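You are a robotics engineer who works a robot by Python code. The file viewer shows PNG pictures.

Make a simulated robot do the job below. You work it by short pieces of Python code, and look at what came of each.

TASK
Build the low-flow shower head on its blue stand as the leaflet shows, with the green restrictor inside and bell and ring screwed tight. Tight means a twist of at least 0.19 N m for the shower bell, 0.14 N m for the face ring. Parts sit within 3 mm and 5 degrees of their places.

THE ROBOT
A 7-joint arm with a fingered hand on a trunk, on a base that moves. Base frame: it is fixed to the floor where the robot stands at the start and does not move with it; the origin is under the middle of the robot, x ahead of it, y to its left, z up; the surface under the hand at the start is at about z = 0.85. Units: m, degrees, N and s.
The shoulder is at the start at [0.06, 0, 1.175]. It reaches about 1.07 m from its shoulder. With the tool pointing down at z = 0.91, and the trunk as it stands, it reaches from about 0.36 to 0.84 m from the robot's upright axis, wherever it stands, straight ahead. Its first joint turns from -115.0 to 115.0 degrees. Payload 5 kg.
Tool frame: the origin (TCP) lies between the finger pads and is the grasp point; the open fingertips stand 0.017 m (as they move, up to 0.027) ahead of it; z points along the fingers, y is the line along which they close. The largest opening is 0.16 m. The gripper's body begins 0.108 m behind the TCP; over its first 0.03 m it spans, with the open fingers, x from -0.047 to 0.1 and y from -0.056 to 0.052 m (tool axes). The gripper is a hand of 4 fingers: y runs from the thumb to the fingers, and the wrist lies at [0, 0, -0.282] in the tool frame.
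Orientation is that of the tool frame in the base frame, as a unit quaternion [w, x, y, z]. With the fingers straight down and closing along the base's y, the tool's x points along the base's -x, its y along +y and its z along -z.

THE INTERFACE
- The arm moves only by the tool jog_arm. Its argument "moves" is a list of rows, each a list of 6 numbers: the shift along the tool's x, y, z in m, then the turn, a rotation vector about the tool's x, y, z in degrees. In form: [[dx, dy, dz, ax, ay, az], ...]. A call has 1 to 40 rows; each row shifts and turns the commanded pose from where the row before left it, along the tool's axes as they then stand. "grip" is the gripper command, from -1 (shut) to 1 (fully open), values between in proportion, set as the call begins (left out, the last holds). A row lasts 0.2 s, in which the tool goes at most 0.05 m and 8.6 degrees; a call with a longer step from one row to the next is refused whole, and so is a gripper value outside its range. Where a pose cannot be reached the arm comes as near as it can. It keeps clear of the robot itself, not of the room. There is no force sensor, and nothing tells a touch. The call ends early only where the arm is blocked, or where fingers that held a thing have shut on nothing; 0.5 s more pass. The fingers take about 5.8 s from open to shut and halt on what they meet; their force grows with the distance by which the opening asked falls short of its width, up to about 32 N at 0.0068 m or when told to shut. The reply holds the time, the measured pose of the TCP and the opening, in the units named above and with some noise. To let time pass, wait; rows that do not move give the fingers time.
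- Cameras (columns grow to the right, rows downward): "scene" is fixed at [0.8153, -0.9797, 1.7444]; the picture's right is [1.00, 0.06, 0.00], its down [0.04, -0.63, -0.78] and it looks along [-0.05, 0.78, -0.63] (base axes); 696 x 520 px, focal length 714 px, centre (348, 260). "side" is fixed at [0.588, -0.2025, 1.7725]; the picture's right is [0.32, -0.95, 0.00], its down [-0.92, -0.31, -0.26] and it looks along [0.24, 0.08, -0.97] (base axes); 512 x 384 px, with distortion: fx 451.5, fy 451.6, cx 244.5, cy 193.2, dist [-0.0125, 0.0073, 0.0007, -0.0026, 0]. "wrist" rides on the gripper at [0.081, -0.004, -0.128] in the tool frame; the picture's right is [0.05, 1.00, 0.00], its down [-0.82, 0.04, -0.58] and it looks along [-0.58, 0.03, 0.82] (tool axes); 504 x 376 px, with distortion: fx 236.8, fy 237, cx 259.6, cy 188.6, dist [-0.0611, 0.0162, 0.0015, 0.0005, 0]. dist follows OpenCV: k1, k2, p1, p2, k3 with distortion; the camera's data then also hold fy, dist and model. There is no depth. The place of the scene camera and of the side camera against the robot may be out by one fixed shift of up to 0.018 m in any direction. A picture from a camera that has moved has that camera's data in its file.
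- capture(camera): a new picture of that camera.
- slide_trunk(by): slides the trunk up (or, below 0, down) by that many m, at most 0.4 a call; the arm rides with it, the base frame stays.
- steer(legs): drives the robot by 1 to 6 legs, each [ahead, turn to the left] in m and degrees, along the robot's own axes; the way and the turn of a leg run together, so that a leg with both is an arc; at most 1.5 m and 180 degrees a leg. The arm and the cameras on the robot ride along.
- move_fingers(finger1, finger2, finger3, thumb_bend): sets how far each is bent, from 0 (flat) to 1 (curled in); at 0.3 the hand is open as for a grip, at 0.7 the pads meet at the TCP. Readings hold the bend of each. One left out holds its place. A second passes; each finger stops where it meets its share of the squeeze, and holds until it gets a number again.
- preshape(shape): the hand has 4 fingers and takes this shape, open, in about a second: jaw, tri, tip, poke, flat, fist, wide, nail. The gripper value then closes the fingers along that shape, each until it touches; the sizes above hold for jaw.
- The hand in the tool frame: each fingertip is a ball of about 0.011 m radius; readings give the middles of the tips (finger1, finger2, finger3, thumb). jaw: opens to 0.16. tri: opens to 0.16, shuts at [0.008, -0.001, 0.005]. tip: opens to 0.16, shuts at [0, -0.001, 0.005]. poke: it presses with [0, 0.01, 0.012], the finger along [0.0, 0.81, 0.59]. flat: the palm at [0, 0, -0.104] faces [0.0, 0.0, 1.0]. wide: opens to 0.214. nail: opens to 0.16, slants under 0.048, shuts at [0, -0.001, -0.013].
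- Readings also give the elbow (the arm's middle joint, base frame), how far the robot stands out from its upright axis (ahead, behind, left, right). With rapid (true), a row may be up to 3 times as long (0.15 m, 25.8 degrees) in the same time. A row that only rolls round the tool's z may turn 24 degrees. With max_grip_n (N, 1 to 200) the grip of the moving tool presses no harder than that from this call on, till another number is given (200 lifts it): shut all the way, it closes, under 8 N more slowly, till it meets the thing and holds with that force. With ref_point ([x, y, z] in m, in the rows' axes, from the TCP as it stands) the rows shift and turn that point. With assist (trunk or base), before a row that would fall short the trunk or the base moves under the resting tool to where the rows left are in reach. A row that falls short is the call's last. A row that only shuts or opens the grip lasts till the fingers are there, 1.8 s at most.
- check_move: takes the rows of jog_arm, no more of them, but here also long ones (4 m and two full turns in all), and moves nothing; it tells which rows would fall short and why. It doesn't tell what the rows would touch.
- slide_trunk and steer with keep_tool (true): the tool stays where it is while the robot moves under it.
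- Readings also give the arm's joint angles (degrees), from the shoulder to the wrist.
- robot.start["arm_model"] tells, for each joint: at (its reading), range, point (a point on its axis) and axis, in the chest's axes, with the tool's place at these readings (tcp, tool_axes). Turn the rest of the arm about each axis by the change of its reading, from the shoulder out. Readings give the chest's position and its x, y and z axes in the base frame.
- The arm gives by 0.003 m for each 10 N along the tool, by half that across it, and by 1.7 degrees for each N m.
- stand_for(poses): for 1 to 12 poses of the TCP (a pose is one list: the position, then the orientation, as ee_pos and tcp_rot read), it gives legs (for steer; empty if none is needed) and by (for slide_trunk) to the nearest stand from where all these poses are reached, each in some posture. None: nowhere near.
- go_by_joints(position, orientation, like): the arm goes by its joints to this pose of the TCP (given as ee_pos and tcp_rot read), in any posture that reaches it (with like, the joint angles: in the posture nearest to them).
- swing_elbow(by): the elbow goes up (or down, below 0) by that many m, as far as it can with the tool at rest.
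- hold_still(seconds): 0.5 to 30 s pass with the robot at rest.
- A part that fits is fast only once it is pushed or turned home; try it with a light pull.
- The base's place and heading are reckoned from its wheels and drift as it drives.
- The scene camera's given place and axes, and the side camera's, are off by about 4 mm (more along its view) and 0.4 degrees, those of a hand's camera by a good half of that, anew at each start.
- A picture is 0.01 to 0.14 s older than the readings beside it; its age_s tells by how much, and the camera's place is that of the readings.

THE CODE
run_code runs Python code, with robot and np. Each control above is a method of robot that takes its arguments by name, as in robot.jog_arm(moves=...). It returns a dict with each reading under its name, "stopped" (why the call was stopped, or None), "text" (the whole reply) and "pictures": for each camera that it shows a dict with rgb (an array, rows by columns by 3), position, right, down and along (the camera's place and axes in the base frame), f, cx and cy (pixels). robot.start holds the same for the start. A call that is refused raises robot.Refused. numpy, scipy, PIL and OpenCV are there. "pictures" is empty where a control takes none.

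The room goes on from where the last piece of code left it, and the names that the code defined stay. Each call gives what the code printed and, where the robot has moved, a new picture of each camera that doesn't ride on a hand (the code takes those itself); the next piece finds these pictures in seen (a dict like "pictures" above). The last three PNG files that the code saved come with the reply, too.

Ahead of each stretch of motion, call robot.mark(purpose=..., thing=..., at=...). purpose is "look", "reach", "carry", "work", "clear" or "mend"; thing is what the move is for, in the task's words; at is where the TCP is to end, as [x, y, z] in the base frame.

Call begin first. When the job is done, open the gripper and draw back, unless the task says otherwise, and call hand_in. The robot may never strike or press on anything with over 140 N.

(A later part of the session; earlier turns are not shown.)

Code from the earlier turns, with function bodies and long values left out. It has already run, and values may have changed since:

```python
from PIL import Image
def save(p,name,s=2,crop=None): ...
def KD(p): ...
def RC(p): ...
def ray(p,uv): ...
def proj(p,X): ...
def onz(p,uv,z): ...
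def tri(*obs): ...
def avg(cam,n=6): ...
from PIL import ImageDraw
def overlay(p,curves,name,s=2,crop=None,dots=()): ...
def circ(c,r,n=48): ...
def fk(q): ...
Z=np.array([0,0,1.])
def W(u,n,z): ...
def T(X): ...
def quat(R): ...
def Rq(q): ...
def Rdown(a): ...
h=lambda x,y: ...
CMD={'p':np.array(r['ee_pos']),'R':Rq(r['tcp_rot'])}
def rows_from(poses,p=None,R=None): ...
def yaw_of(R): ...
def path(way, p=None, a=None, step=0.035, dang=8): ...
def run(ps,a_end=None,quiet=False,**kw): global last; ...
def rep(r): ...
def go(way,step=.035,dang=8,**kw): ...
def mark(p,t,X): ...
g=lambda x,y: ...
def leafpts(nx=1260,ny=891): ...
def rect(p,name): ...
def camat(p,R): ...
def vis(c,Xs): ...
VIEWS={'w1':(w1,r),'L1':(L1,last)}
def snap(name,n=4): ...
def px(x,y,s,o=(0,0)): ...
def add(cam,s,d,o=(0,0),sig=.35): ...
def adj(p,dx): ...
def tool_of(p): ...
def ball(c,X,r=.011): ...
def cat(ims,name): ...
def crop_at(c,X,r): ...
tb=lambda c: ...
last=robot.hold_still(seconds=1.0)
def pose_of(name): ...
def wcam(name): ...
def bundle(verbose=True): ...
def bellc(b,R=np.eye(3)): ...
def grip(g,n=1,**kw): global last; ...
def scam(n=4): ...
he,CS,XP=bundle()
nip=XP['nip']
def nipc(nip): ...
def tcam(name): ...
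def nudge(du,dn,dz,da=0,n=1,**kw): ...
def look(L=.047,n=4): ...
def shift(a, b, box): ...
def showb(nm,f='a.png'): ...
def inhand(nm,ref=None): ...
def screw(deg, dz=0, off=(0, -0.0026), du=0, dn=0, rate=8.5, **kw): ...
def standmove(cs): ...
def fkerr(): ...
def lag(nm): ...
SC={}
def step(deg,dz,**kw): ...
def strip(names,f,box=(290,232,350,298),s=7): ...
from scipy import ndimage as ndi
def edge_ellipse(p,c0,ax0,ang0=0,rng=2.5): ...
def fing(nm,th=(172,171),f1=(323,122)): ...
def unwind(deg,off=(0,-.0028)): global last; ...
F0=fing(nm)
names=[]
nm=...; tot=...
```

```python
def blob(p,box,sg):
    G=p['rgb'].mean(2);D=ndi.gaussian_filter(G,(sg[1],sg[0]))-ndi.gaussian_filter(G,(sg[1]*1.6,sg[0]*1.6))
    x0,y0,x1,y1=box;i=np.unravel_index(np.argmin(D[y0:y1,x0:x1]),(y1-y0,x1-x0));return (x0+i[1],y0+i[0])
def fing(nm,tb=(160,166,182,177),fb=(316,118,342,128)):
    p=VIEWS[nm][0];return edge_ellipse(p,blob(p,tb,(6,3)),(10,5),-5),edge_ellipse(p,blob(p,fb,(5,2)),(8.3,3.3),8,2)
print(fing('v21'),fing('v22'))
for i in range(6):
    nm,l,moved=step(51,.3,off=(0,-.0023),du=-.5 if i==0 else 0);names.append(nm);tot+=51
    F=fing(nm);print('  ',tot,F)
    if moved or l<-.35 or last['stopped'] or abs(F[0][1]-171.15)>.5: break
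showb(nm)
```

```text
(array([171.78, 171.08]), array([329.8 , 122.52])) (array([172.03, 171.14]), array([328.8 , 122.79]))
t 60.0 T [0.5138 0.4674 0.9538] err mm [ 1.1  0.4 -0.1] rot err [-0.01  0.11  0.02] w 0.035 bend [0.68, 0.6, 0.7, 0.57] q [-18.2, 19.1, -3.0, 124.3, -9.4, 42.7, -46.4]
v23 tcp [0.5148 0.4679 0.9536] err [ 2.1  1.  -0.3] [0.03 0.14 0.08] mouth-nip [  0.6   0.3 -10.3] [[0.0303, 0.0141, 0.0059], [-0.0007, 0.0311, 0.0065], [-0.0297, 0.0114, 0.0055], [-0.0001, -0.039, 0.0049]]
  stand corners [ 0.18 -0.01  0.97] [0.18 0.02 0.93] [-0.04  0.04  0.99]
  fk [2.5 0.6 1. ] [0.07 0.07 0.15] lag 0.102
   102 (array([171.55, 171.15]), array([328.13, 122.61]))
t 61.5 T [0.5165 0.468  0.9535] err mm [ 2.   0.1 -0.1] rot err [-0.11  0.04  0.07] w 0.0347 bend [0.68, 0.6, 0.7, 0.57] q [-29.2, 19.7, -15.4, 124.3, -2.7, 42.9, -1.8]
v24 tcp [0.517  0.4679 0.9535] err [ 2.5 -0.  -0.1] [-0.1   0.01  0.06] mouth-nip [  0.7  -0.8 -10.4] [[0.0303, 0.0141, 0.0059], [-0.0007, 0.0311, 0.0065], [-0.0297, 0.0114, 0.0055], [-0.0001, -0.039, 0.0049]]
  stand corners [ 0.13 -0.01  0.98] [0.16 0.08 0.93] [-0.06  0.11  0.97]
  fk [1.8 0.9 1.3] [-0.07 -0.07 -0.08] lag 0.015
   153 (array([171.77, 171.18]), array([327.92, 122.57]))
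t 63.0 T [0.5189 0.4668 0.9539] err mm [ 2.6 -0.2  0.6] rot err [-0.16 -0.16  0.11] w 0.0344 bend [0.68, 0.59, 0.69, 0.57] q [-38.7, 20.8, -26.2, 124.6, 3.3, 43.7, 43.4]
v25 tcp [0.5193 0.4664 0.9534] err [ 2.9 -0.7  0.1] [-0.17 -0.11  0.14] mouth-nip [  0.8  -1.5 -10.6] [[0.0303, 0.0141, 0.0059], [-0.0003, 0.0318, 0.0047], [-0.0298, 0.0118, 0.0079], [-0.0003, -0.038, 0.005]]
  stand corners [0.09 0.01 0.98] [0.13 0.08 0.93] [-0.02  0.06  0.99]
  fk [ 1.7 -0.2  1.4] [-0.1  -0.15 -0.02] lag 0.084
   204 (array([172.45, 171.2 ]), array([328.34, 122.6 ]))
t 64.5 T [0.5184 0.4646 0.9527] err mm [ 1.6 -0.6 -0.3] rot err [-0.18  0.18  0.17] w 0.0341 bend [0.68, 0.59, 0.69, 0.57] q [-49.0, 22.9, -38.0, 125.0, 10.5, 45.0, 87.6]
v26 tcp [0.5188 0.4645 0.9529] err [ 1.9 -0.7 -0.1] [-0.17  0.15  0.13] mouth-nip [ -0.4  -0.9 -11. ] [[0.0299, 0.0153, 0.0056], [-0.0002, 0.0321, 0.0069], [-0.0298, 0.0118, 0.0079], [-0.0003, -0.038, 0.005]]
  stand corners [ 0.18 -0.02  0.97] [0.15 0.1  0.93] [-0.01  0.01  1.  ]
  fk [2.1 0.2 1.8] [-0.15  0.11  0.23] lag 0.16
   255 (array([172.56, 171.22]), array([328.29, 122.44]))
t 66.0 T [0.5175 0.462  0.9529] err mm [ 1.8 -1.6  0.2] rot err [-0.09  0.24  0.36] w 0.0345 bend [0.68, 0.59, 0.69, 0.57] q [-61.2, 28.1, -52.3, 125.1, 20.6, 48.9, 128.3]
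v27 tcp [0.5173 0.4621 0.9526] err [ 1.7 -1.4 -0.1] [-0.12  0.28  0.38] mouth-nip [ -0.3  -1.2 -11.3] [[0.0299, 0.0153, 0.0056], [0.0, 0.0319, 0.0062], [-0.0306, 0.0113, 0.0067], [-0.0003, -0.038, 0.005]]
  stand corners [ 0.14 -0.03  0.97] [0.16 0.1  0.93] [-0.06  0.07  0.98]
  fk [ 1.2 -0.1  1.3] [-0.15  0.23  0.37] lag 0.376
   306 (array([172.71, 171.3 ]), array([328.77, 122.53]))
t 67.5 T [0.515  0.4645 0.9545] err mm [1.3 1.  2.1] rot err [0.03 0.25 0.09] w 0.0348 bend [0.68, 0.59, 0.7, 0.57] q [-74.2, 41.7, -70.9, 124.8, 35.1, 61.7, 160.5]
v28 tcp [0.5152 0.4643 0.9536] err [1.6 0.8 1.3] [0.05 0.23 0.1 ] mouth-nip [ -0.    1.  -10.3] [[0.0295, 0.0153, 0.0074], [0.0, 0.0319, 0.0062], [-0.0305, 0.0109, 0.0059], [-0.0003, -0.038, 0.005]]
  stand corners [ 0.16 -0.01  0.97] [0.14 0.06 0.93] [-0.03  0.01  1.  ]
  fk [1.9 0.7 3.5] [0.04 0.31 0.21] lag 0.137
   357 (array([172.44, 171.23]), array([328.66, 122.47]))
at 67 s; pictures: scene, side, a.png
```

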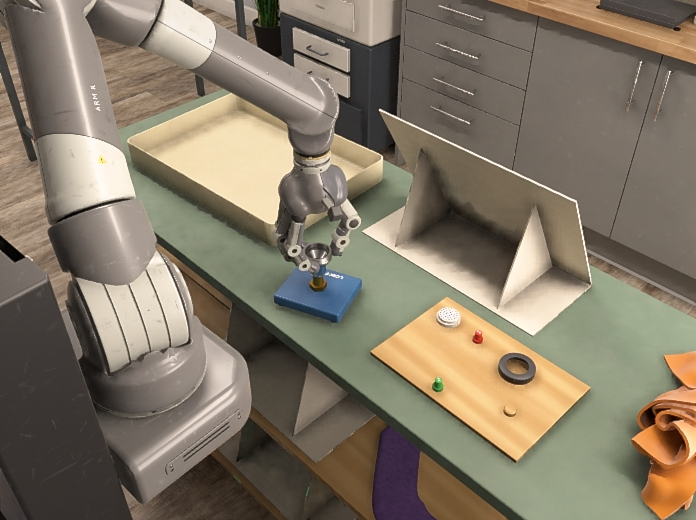

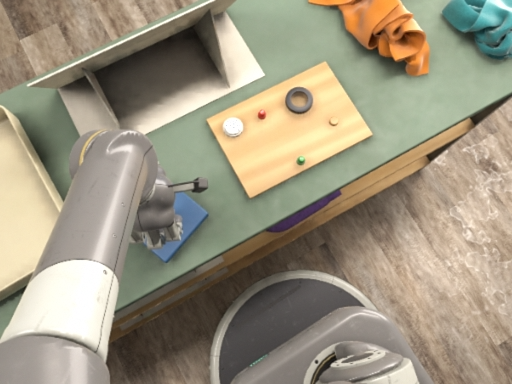

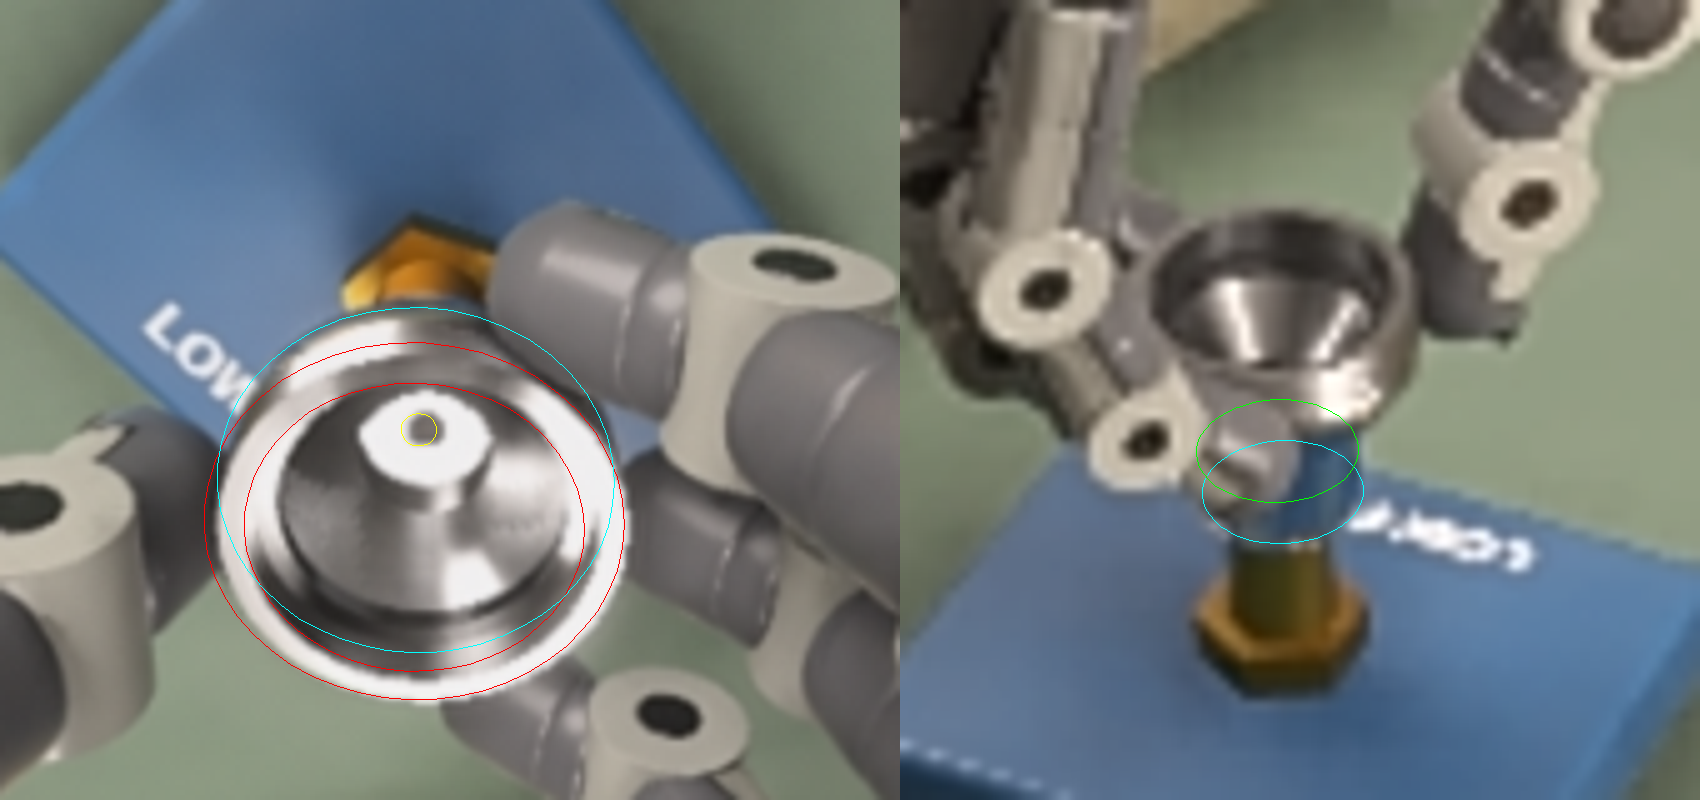

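```python
for k,c in SC.items():
    A=c['rgb'][271:282,316:321];y=(A[...,0]-A[...,2]).mean(1);bl=A[...,2].mean(1)
    print(k,np.round(bl).astype(int),np.round(y).astype(int))
ks=list(SC)
strip(ks[4:8],'a.png',(295,238,341,285),9);strip(ks[8:],'b.png',(295,238,341,285),9)
```

```text
v14 [100 100  94  82  90  89  21  16  23  23  24] [-39 -39 -30   0  46  74  67  51  44  45  46]
v15 [102 102  98  88  89  86  23  17  22  22  23] [-46 -43 -36 -14  25  56  57  46  42  43  45]
v16 [96 94 94 87 90 80 22 17 21 21 21] [-24 -34 -32 -14  20  50  53  45  43  44  45]
v17 [95 98 96 89 91 88 24 18 21 21 22] [-47 -48 -44 -26  11  45  52  46  43  43  45]
v18 [113  78  75  78  82  86  26  19  22  22  23] [15  6 -3 -5 16 45 51 45 43 44 46]
v22 [ 99 100 100  92  87  90  27  18  21  21  21] [-48 -44 -39 -26   4  36  47  44  42  43  45]
v23 [119  70  63  45  46  79  29  21  23  23  22] [16 10  5  8 24 42 47 44 43 44 46]
v24 [107 106 105 100  92  91  33  23  24  23  23] [-48 -47 -45 -35 -11  20  37  41  42  44  46]
v25 [80 91 94 91 85 83 34 22 22 21 21] [-19 -27 -32 -28 -12  14  32  39  42  44  45]
v26 [ 96  98  99  95  89 103  36  22  23  22  21] [-45 -46 -44 -36 -14  15  34  40  42  44  45]
v27 [93 96 98 95 90 94 42 26 23 22 21] [-48 -48 -47 -42 -26  -1  23  36  42  44  46]
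v28 [103  98  95  94  91  94  42  26  24  23  22] [-20 -30 -38 -37 -23   2  24  37  43  44  46]
at 67 s; pictures: a.png, b.png
```

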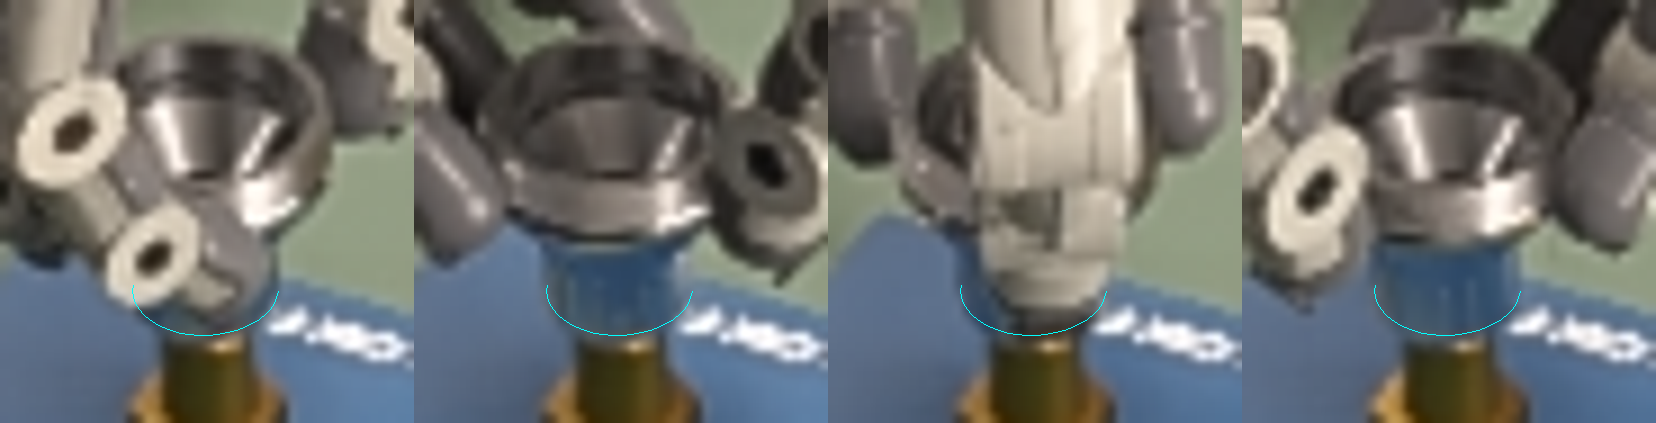

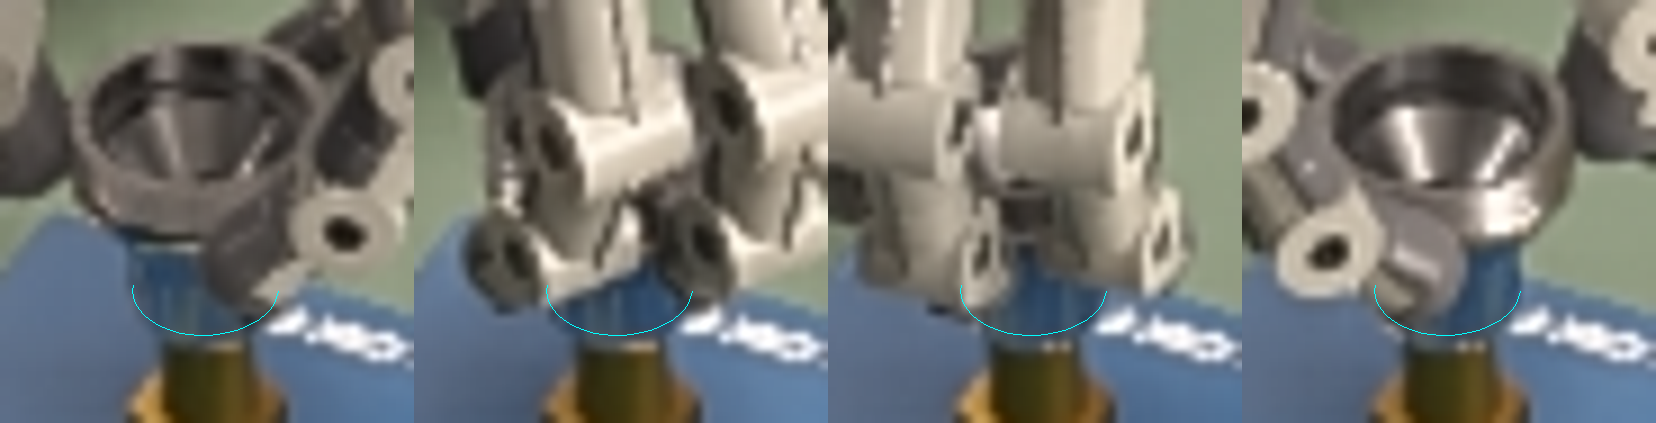

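```python
def neck(c):
    A=c['rgb'][271:282,316:321];print('  neck',np.round(A[...,2].mean(1)).astype(int),np.round((A[...,0]-A[...,2]).mean(1)).astype(int))
grip(-.15,1)
nm=look();SC[nm]=scam();neck(SC[nm])
if last['width']>.062: unwind(345,off=(0,-.002))
nm=look();SC[nm]=showb(nm);neck(SC[nm])
grip(-1,1,max_grip_n=9)
nm=look();F0=fing(nm);print(F0,lag(nm))
tot=0
for i in range(2):
    nm,l,moved=step(42,.22,off=(0,-.002));tot+=42
    F=fing(nm);print('  ',tot,F);neck(SC[nm])
    if moved or l<-.3 or last['stopped'] or abs(F[0][1]-171.15)>.5: break
showb(nm,'b.png')
```

```text
t 69.0 T [0.5141 0.4651 0.9547] err mm [0.4 1.7 2.3] rot err [-0.04  0.16 -0.16] w 0.0686 bend [0.53, 0.53, 0.53, 0.53] q [-74.2, 41.4, -70.9, 124.6, 34.7, 61.8, 160.4]
None [[0.0306, 0.0447, 0.0056], [0.0001, 0.0447, 0.0073], [-0.0299, 0.0445, 0.0068], [-0.0003, -0.0472, 0.0046]]
v29 tcp [0.5145 0.4644 0.9547] err [0.8 0.9 2.3] [ 0.02  0.24 -0.19] mouth-nip [-0.8  1.2 -9.2] [[0.0306, 0.0447, 0.0056], [0.0001, 0.0447, 0.0073], [-0.0299, 0.0445, 0.0068], [-0.0003, -0.0472, 0.0046]]
  neck [108 107 107 106 102  97  47  29  25  24  23] [-53 -52 -50 -47 -35 -11  16  34  42  44  46]
t 72.5 T [0.5154 0.464  0.9541] err mm [2.2 0.3 1.7] rot err [ 0.18 -0.15 -0.55] w 0.0678 bend [0.53, 0.53, 0.53, 0.53] q [-6.5, 18.8, 10.3, 124.9, -16.5, 42.5, -130.3]
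None
v30 tcp [0.5154 0.4633 0.9548] err [ 2.1 -0.4  2.5] [ 0.1  -0.11 -0.53] mouth-nip [ 0.6 -0.1 -9.1] [[0.0306, 0.0447, 0.0056], [0.0001, 0.0447, 0.0073], [-0.0304, 0.0455, 0.0071], [-0.0003, -0.0472, 0.0046]]
  neck [106 106 106 105 100  97  47  29  25  24  23] [-52 -51 -49 -46 -34 -10  16  34  42  44  46]
t 75.4 T [0.5154 0.4635 0.9547] err mm [ 2.2 -0.3  2.3] rot err [-0.15 -0.18 -0.14] w 0.0351 bend [0.68, 0.59, 0.69, 0.57] q [-6.5, 18.8, 10.2, 125.0, -16.4, 42.3, -130.1]
None [[0.0305, 0.0144, 0.0063], [-0.0001, 0.0319, 0.0062], [-0.0301, 0.0112, 0.007], [-0.0001, -0.0396, 0.004]]
v31 tcp [0.5157 0.463  0.9544] err [ 2.5 -0.7  2.1] [-0.07 -0.08 -0.12] mouth-nip [ 0.8 -0.5 -9.5] [[0.0305, 0.0144, 0.0063], [-0.0001, 0.0319, 0.0062], [-0.0301, 0.0112, 0.007], [-0.0001, -0.0396, 0.004]]
(array([171.73, 171.06]), array([329.68, 122.59])) -0.13707138556681364
t 77.4 T [0.5141 0.4655 0.955 ] err mm [1.6 0.5 2.8] rot err [-0.06  0.1  -0.05] w 0.0348 bend [0.68, 0.6, 0.69, 0.57] q [-15.9, 18.8, -0.2, 124.6, -11.0, 42.6, -92.9]
v32 tcp [0.5141 0.4658 0.9543] err [1.6 0.9 2.1] [ 0.03  0.1  -0.1 ] mouth-nip [ 0.5  0.5 -9.6] [[0.0305, 0.0144, 0.0063], [-0.0005, 0.0314, 0.0067], [-0.0301, 0.0112, 0.007], [-0.0001, -0.0396, 0.004]]
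  stand corners [0.18 0.07 0.97] [0.15 0.03 0.93] [-0.02  0.02  1.  ]
  fk [2.  0.8 3.4] [ 0.05  0.04 -0.03] lag -0.078
   42 (array([171.83, 171.08]), array([329.1 , 122.83]))
  neck [101 100 101 100  98  96  47  28  23  21  20] [-46 -44 -43 -41 -33 -13  13  33  42  44  45]
t 79.1 T [0.5162 0.4672 0.9536] err mm [3.4 0.8 1.6] rot err [ 0.16 -0.32  0.26] w 0.034 bend [0.68, 0.6, 0.69, 0.57] q [-23.3, 19.1, -8.3, 124.4, -6.9, 42.6, -54.2]
v33 tcp [0.5154 0.4673 0.9537] err [2.7 0.9 1.7] [ 0.17 -0.3   0.23] mouth-nip [  1.7   0.1 -10.2] [[0.0304, 0.0142, 0.0058], [-0.0005, 0.0314, 0.0067], [-0.0301, 0.0112, 0.007], [-0.0001, -0.0396, 0.004]]
  stand corners [ 0.21 -0.    0.97] [0.16 0.05 0.93] [-0.02  0.05  0.99]
  fk [1.2 1.2 3.7] [ 0.07 -0.25  0.22] lag 0.225
   84 (array([171.59, 170.98]), array([328.05, 122.58]))
  neck [85 60 67 72 81 87 49 29 24 23 21] [  6   0  -6 -11 -16  -9  12  33  42  45  47]
at 79 s; pictures: scene, side, a.png, b.png
```

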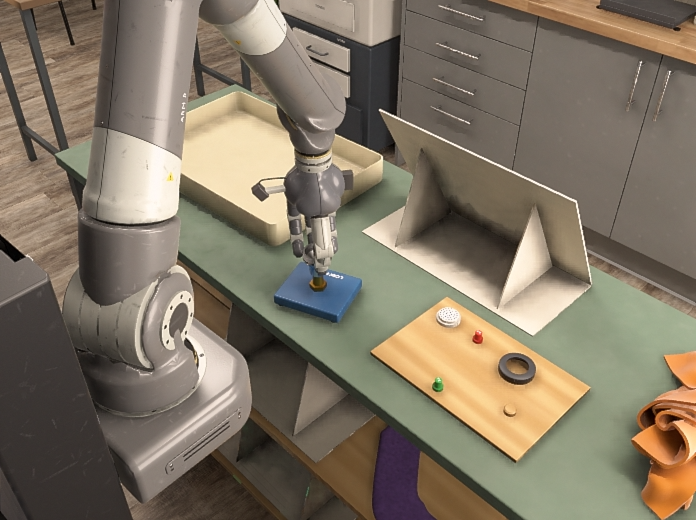

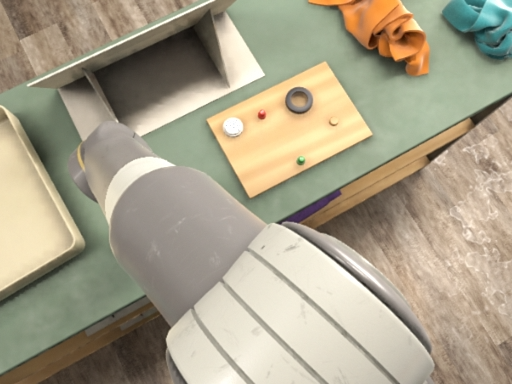

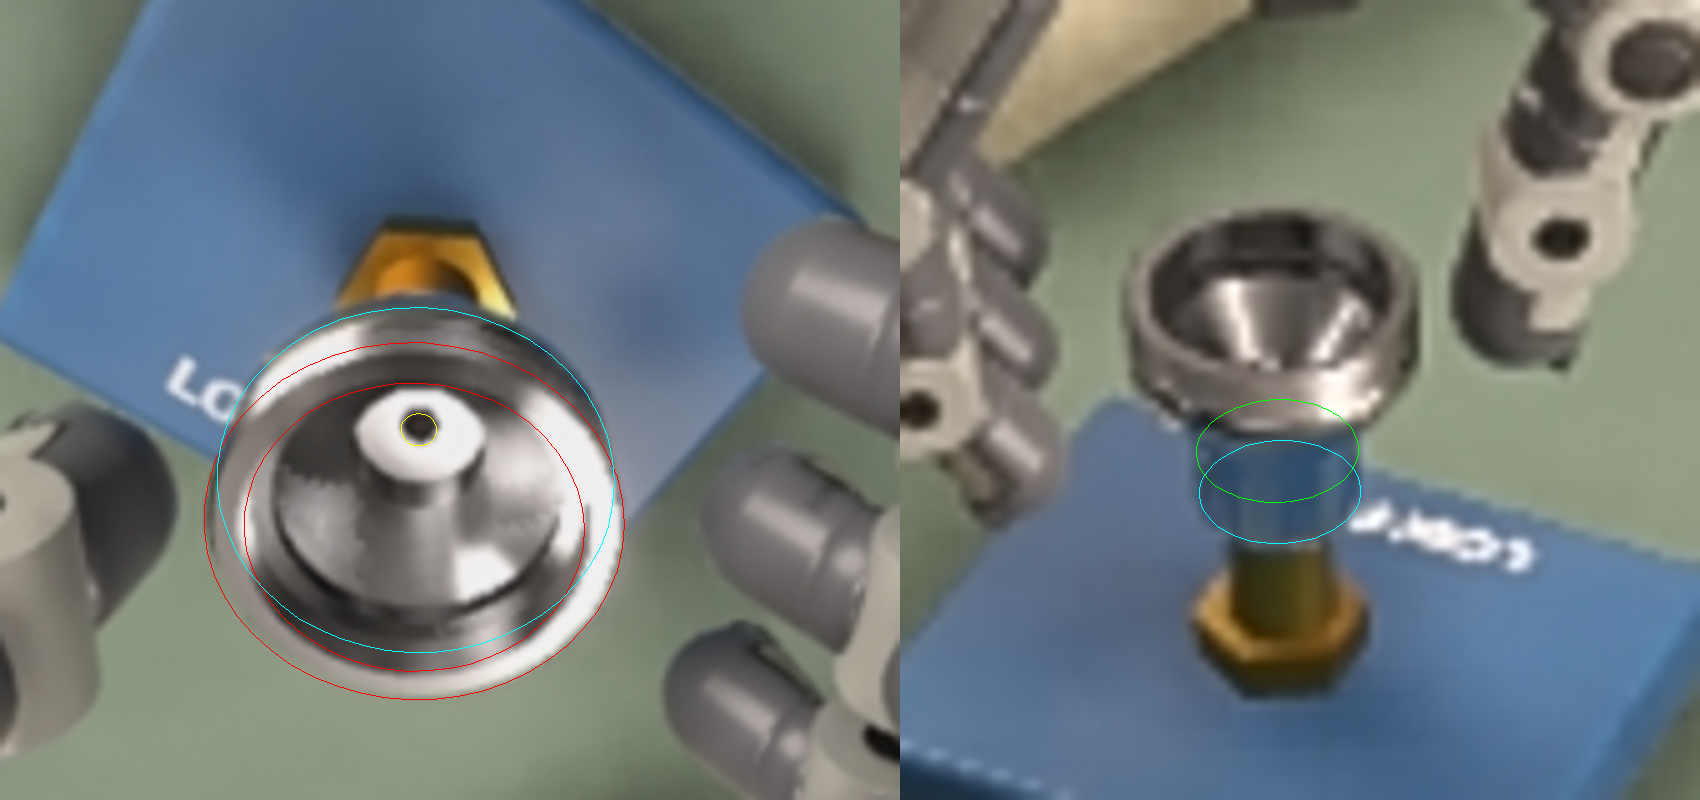

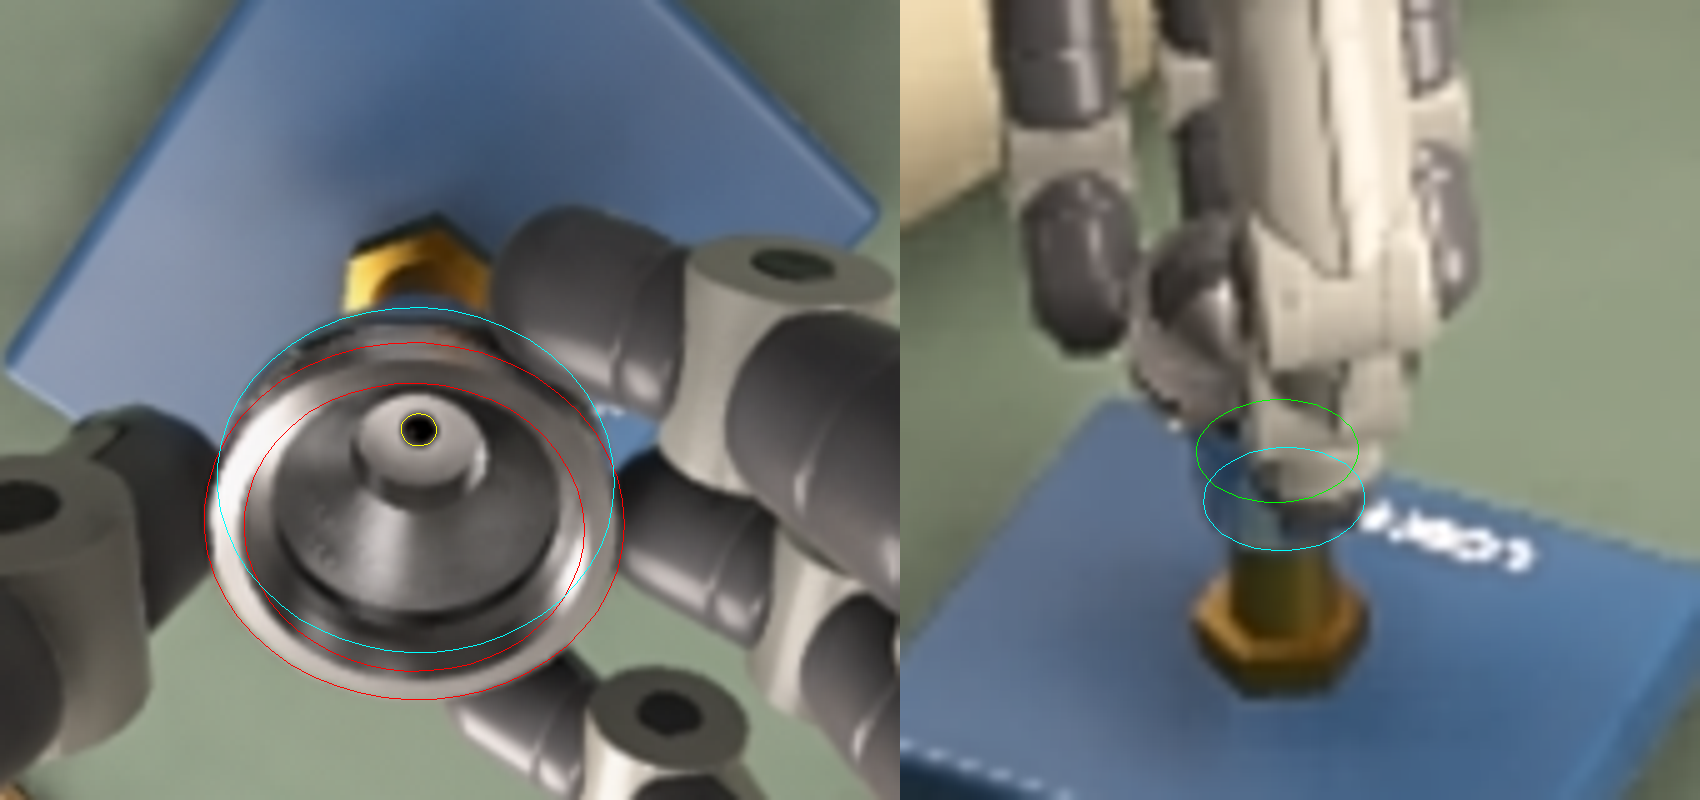

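```python
def hp(nm,box=(220,140,290,200),s=6,gain=14):
    G=np.log(VIEWS[nm][0]['rgb'].mean(2)+8);H=G-ndi.median_filter(G,5)
    A=np.clip(128+H*128*gain,0,255).astype(np.uint8)
    im=Image.fromarray(A).crop(box).resize(((box[2]-box[0])*s,(box[3]-box[1])*s),Image.BICUBIC).convert('RGB');ImageDraw.Draw(im).text((4,4),nm,fill='red');return im
def grid(ims,f,nc=4):
    w,h_=ims[0].size;o=Image.new('RGB',(w*nc,h_*int(np.ceil(len(ims)/nc))))
    for i,m in enumerate(ims):o.paste(m,((i%nc)*w,(i//nc)*h_))
    o.save(f)
grid([hp('v%d'%i) for i in (21,22,23,24,25,26,27,28,30,31,32,33)],'a.png')
```

```text
at 79 s; pictures: a.png
```

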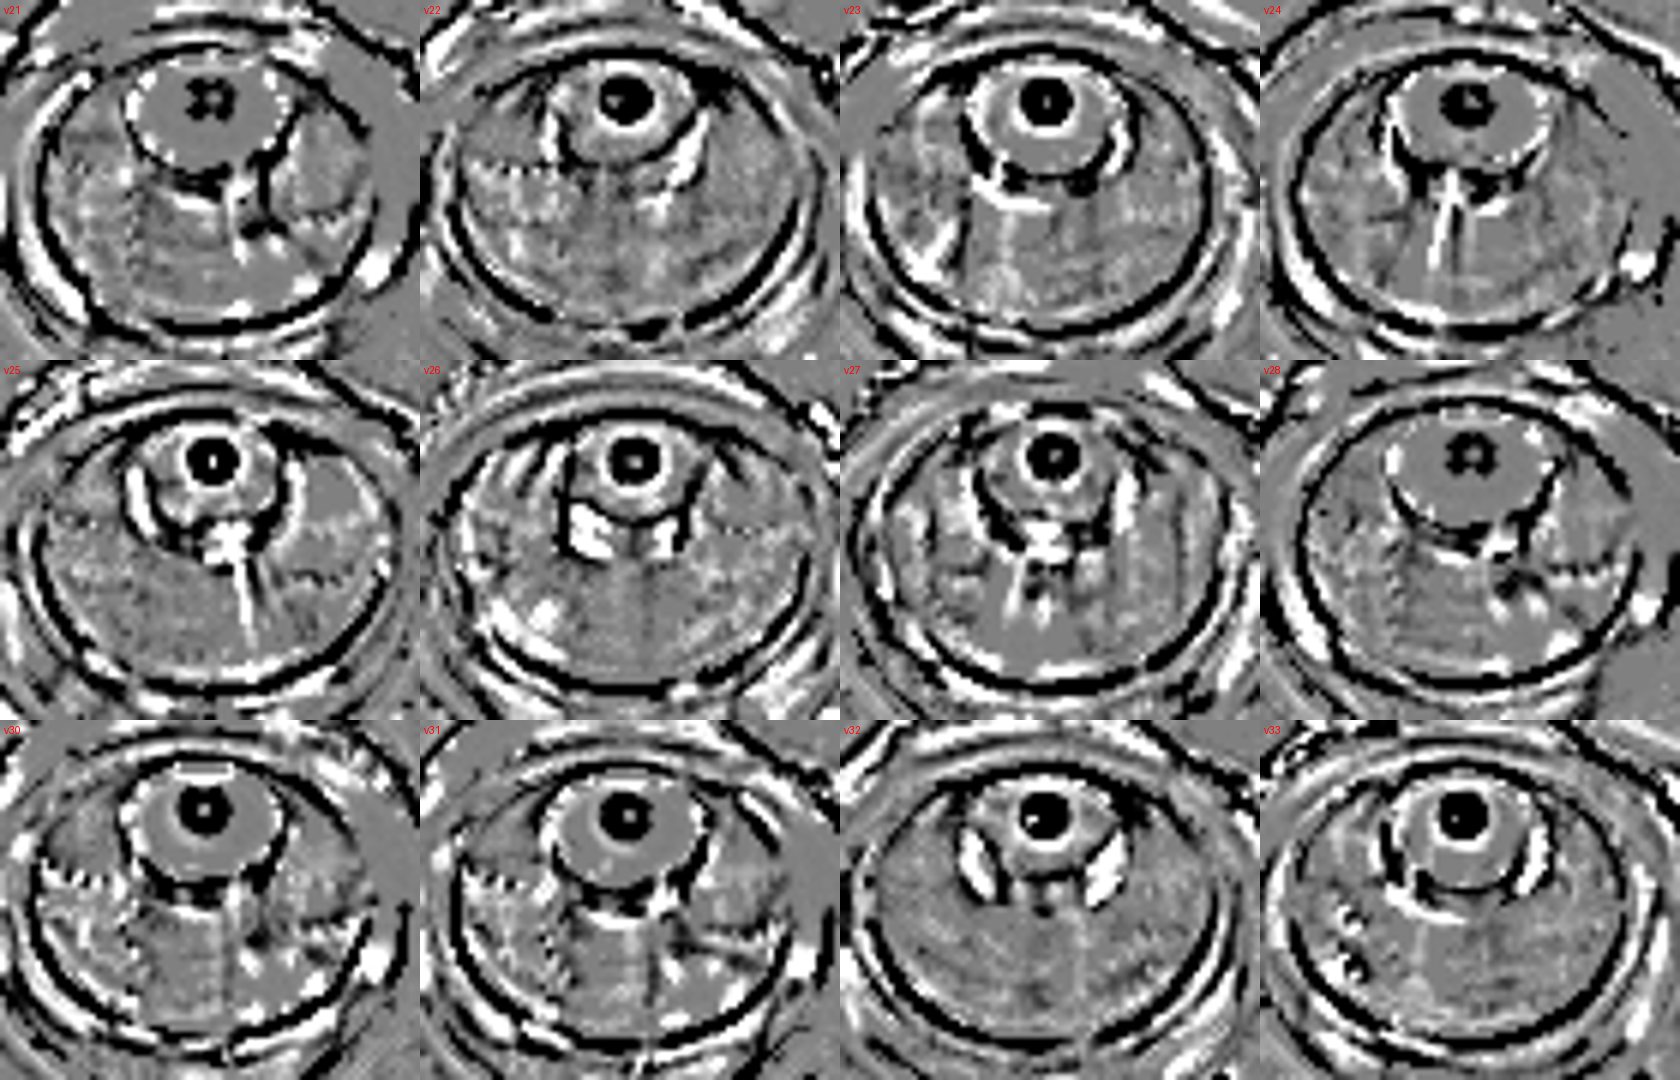

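```python
for i in range(3):
    nm,l,moved=step(42,.45,off=(0,-.002));tot+=42
    F=fing(nm);print('  ',tot,F);neck(SC[nm])
    if moved or l<-.3 or last['stopped'] or abs(F[0][1]-171.15)>.5 or abs(F[1][0]-328.5)>1.5: break
showb(nm,'b.png')
```

```text
t 80.5 T [0.517  0.4682 0.9535] err mm [3.1 1.  2. ] rot err [-0.08 -0.33  0.35] w 0.0339 bend [0.68, 0.6, 0.69, 0.57] q [-30.5, 19.7, -16.6, 124.3, -2.3, 42.9, -16.6]
v34 tcp [0.5167 0.4687 0.9533] err [2.8 1.4 1.8] [-0.1 -0.3  0.3] mouth-nip [  1.4   0.2 -10.6] [[0.0304, 0.0142, 0.0058], [-0.0005, 0.0314, 0.0067], [-0.0301, 0.0112, 0.007], [-0.0001, -0.0396, 0.004]]
  stand corners [ 0.15 -0.04  0.98] [0.14 0.01 0.93] [-0.09  0.1   0.97]
  fk [1.3 1.7 4.2] [-0.19 -0.24  0.27] lag 0.289
   126 (array([171.86, 171.01]), array([328.19, 122.53]))
  neck [104 104 104 103 103  95  54  32  26  24  23] [-49 -46 -43 -41 -36 -19   8  31  42  45  47]
t 81.8 T [0.5184 0.4683 0.9551] err mm [3.1 1.2 4. ] rot err [-0.03 -0.25 -0.17] w 0.0337 bend [0.68, 0.59, 0.69, 0.57] q [-39.5, 20.9, -27.1, 124.4, 3.3, 44.0, 19.2]
v35 tcp [0.5187 0.4685 0.9546] err [3.4 1.4 3.6] [-0.06 -0.29 -0.16] mouth-nip [ 1.4 -0.1 -9.3] [[0.0297, 0.0154, 0.0069], [0.0003, 0.0323, 0.0054], [-0.0299, 0.0116, 0.0078], [-0.0001, -0.0396, 0.004]]
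  stand corners [0.15 0.06 0.97] [0.14 0.02 0.93] [-0.07  0.08  0.97]
  fk [3.3 0.9 4.8] [-0.19 -0.34 -0.06] lag -0.124
   168 (array([172.32, 171.02]), array([328.5 , 122.52]))
  neck [106 104 105 105 104  97  58  33  26  23  22] [-54 -53 -52 -51 -46 -28   2  28  40  44  45]
t 83.2 T [0.5194 0.4666 0.9532] err mm [3.1 0.5 2.6] rot err [0.03 0.16 0.2 ] w 0.0336 bend [0.68, 0.59, 0.69, 0.57] q [-47.6, 22.6, -36.4, 124.8, 9.5, 44.8, 55.6]
v36 tcp [0.5196 0.4664 0.9539] err [3.3 0.3 3.3] [-0.04  0.15  0.23] mouth-nip [  0.4  -0.6 -10.1] [[0.0297, 0.0154, 0.0069], [0.0003, 0.0323, 0.0054], [-0.0299, 0.0116, 0.0078], [0.0008, -0.0373, 0.0042]]
  stand corners [0.2  0.01 0.97] [0.15 0.03 0.93] [-0.02  0.02  0.99]
  fk [2.1 0.5 4.5] [-0.2   0.06  0.23] lag 0.233
   210 (array([172.9 , 171.06]), array([328.99, 122.63]))
  neck [124 122  83  76  83  88  53  30  24  21  21] [ 17  12   1 -14 -23 -15   8  30  40  44  45]
at 83 s; pictures: scene, side, b.png
```

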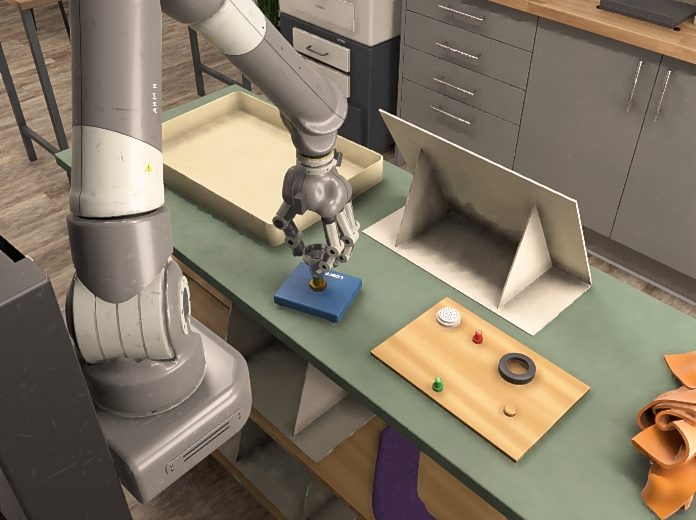

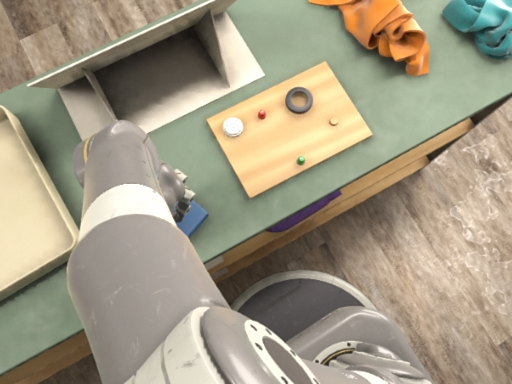

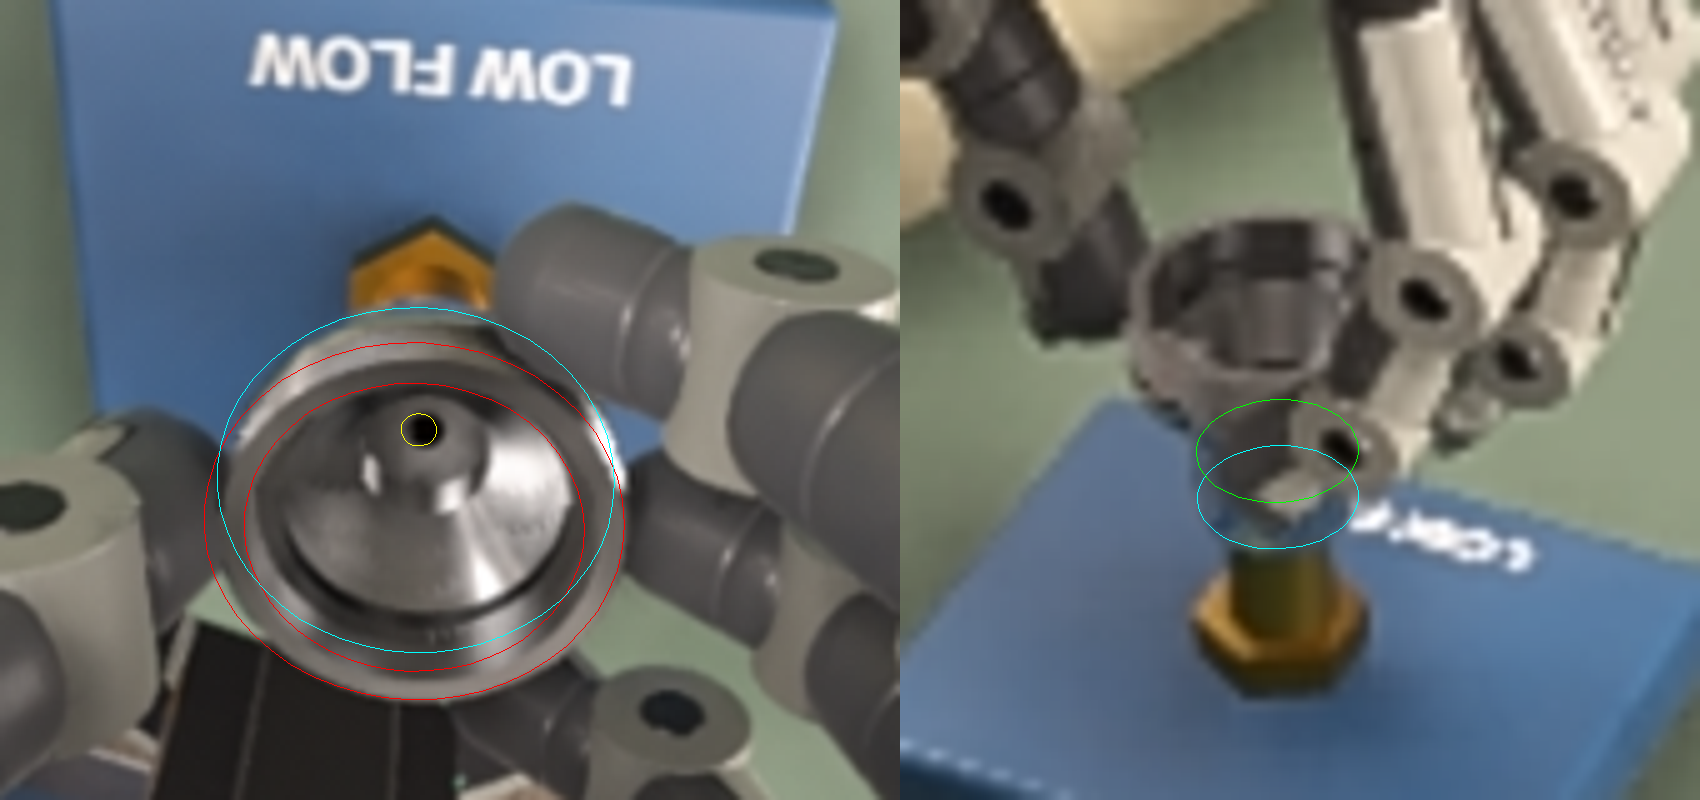

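```python
for i in range(3):
    nm,l,moved=step(42,.1,off=(0,-.002));tot+=42
    F=fing(nm);print('  ',tot,F);neck(SC[nm])
    if moved or l<-.3 or last['stopped'] or abs(F[0][1]-171.15)>.5 or abs(F[1][0]-328.5)>1.5: break
showb(nm,'b.png');print(last['text'])
```

```text
t 84.6 T [0.5186 0.464  0.9541] err mm [ 2.3 -0.7  3.6] rot err [-0.14  0.08 -0.02] w 0.0336 bend [0.68, 0.59, 0.69, 0.57] q [-57.4, 26.1, -47.9, 125.0, 17.2, 47.5, 89.3]
v37 tcp [0.5188 0.4642 0.9539] err [ 2.5 -0.4  3.4] [-0.19  0.09 -0.01] mouth-nip [ -0.2  -0.8 -10. ] [[0.0297, 0.0154, 0.0069], [0.0003, 0.0323, 0.0054], [-0.0299, 0.0116, 0.0078], [0.0008, -0.0373, 0.0042]]
  stand corners [0.14 0.01 0.97] [0.15 0.09 0.93] [-0.01  0.01  1.  ]
  fk [ 1.9 -0.1  4.3] [-0.21  0.06 -0.04] lag -0.017
   252 (array([172.72, 171.1 ]), array([328.92, 122.42]))
  neck [92 94 96 96 98 91 59 33 25 22 21] [-40 -42 -43 -42 -38 -23   3  27  40  44  46]
t 85.9 T [0.5186 0.4637 0.9539] err mm [3.2 0.1 3.5] rot err [-0.11  0.01  0.02] w 0.0336 bend [0.68, 0.59, 0.69, 0.57] q [-65.6, 31.3, -58.4, 125.1, 25.5, 51.9, 121.9]
v38 tcp [0.5183 0.4631 0.9538] err [ 2.9 -0.4  3.4] [-0.09 -0.02  0.02] mouth-nip [  0.4  -0.3 -10.1] [[0.0297, 0.0154, 0.0069], [0.0003, 0.0323, 0.0054], [-0.0303, 0.0119, 0.0066], [0.0008, -0.0373, 0.0042]]
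  stand corners [ 0.15 -0.02  0.98] [0.14 0.1  0.94] [-0.07  0.08  0.98]
  fk [2.  0.1 4.3] [-0.07 -0.06 -0.05] lag -0.004
   294 (array([172.81, 171.15]), array([329.22, 122.5 ]))
  neck [93 94 96 95 97 91 65 36 25 22 21] [-43 -42 -42 -43 -41 -29  -3  24  38  43  45]
t 87.2 T [0.5162 0.4629 0.952 ] err mm [ 2.2 -0.4  1.7] rot err [-0.1   0.05  0.21] w 0.0336 bend [0.68, 0.59, 0.69, 0.57] q [-72.7, 39.5, -68.5, 125.0, 33.9, 59.4, 153.4]
v39 tcp [0.5159 0.4624 0.9525] err [ 1.9 -0.9  2.2] [-0.08  0.05  0.19] mouth-nip [  0.1  -0.7 -11.5] [[0.0303, 0.0139, 0.0062], [0.0003, 0.0323, 0.0054], [-0.0303, 0.0119, 0.0066], [-0.0002, -0.0392, 0.004]]
  stand corners [ 0.13 -0.02  0.97] [0.14 0.07 0.94] [-0.04  0.04  0.99]
  fk [1.3 0.  3.8] [-0.13  0.03  0.01] lag 0.129
   336 (array([172.49, 170.91]), array([328.56, 122.55]))
  neck [118 106  86  90 101 103  70  37  26  23  22] [ 11   4  -5 -14 -21 -16   3  26  40  45  47]
t: 87.2
ee_pos: [0.6933, -0.0074, 0.952]
tcp_rot: [0.001, 0.882, -0.471, 0.0]
width: 0.0336
shape: jaw
bend: [0.68, 0.59, 0.69, 0.57]
fingertips: [[0.0303, 0.0139, 0.0062], [0.0003, 0.0323, 0.0054], [-0.0303, 0.0119, 0.0066], [-0.0002, -0.0392, 0.004]]
joint angles: [-72.7, 39.5, -68.5, 125.0, 33.9, 59.4, 153.4]
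elbow: [0.408, -0.1572, 1.4629]
joints allow a turn about the tool's z of: [80.0, -360.0]
trunk travel left (down, up): [-0.784, 0.206]
robot x, y, heading: [0.4817, -0.4374, 50.7]
stands out: [0.558, 0.302, 0.345, 0.345]
chest position: [0.4824, -0.4422, 1.1749]
chest axes: [[0.6364, 0.7714, -0.0001], [-0.7714, 0.6364, -0.0003], [-0.0002, 0.0002, 1.0]]
at 87 s; pictures: scene, side, b.png
```

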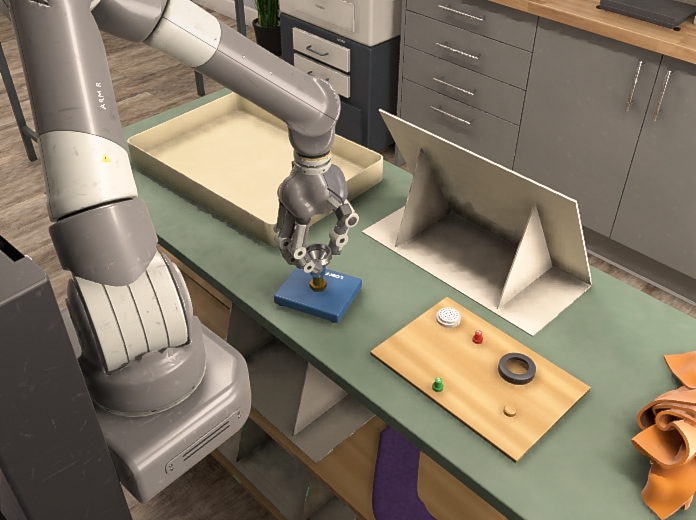

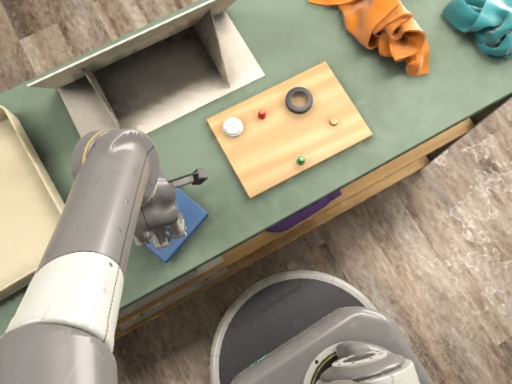

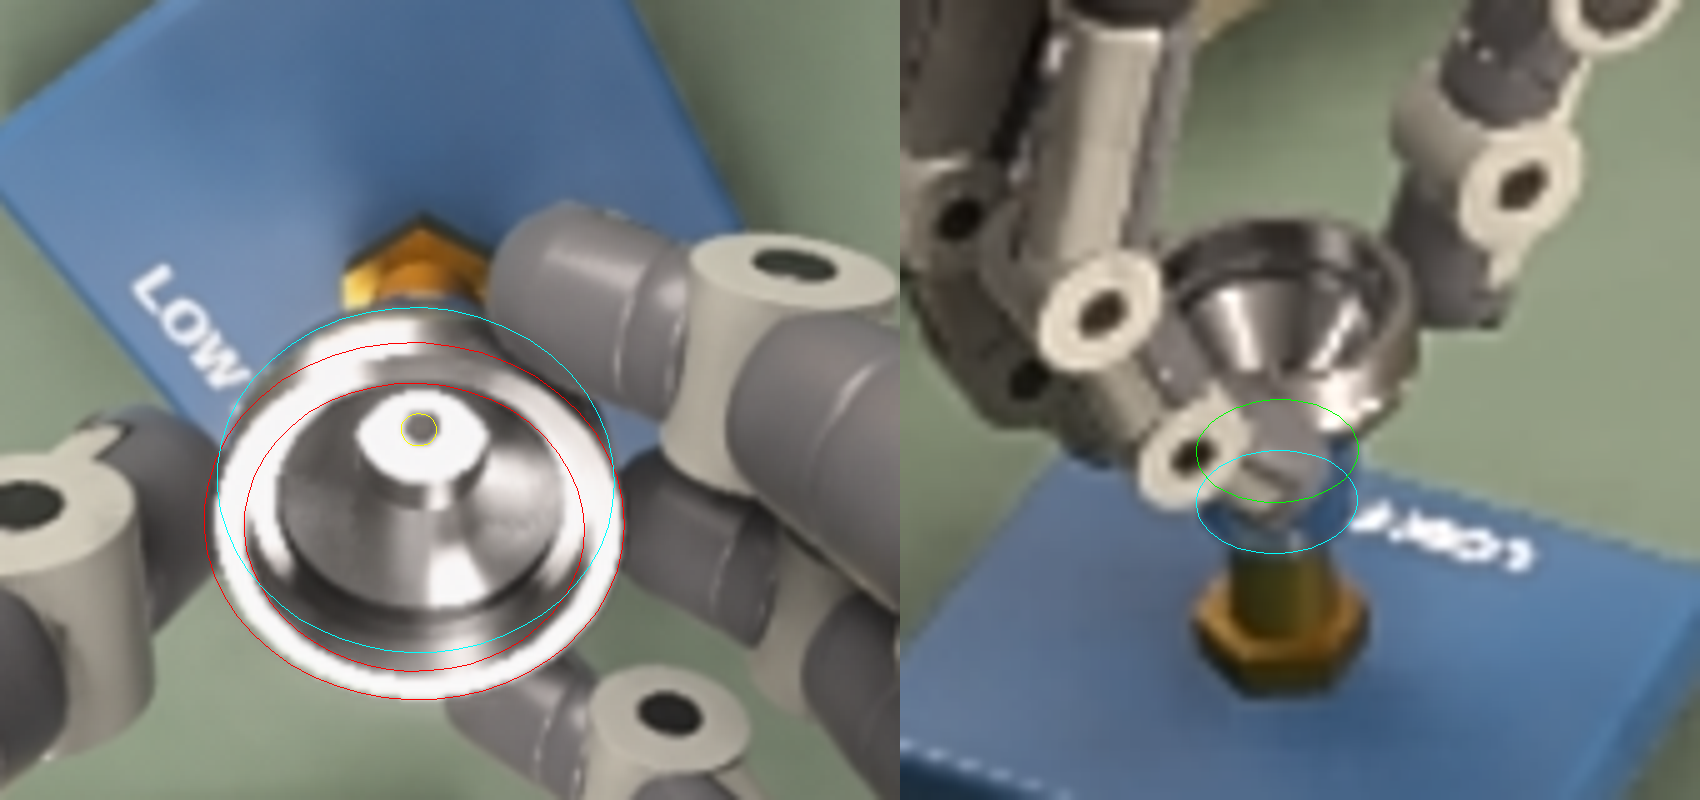

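```python
grip(-.15,1)
nm=look()
if last['width']>.062: unwind(336,off=(0,-.002))
nm=look();SC[nm]=showb(nm);neck(SC[nm]);FREE=[('v30',720),(nm,1056)]
def bellshift(a,b_):
    print('  bell shift px',shift(SC[a],SC[b_],(304,238,332,250)),shift(SC[a],SC[b_],(302,240,334,268)),shift(SC[a],SC[b_],(314,272,323,281)))
bellshift('v30',nm);print('px per mm',(proj(CS['sc'],nip+.034*Z)-proj(CS['sc'],nip+.035*Z)))
```

```text
t 88.7 T [0.5153 0.4642 0.9544] err mm [1.3 0.8 4.1] rot err [-0.1   0.05  0.05] w 0.0686 bend [0.53, 0.53, 0.53, 0.53] q [-72.8, 39.4, -68.7, 124.9, 33.8, 59.5, 153.4]
None [[0.0303, 0.0451, 0.0065], [0.0002, 0.0447, 0.0066], [-0.0305, 0.0447, 0.007], [-0.0009, -0.048, 0.0044]]
v40 tcp [0.5153 0.4642 0.9545] err [1.3 0.8 4.2] [-0.05  0.02 -0.  ] mouth-nip [-0.6  1.1 -9.4] [[0.0303, 0.0451, 0.0065], [0.0002, 0.0447, 0.0066], [-0.0305, 0.0447, 0.007], [-0.0009, -0.048, 0.0044]]
t 92.1 T [0.5143 0.4636 0.9538] err mm [ 1.1 -0.2  3.5] rot err [-0.16 -0.01 -0.3 ] w 0.0683 bend [0.53, 0.53, 0.53, 0.53] q [-6.2, 18.9, 10.6, 124.8, -16.7, 42.7, -130.2]
None
v41 tcp [0.515  0.464  0.9539] err [1.7 0.2 3.6] [-0.09  0.06 -0.3 ] mouth-nip [  0.2   0.4 -10.1] [[0.0303, 0.0451, 0.0065], [0.0002, 0.0447, 0.0066], [-0.03, 0.0448, 0.0069], [0.0002, -0.0472, 0.004]]
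  neck [107 106 106 106 106 100  74  40  28  24  23] [-51 -49 -48 -47 -44 -32  -6  22  39  45  46]
  bell shift px [-0.42  0.55  0.9 ] [-0.08  0.69  0.92] [-0.21  0.43  0.95]
px per mm [[0.0151 0.4471]]
at 92 s; pictures: scene, side, a.png
```

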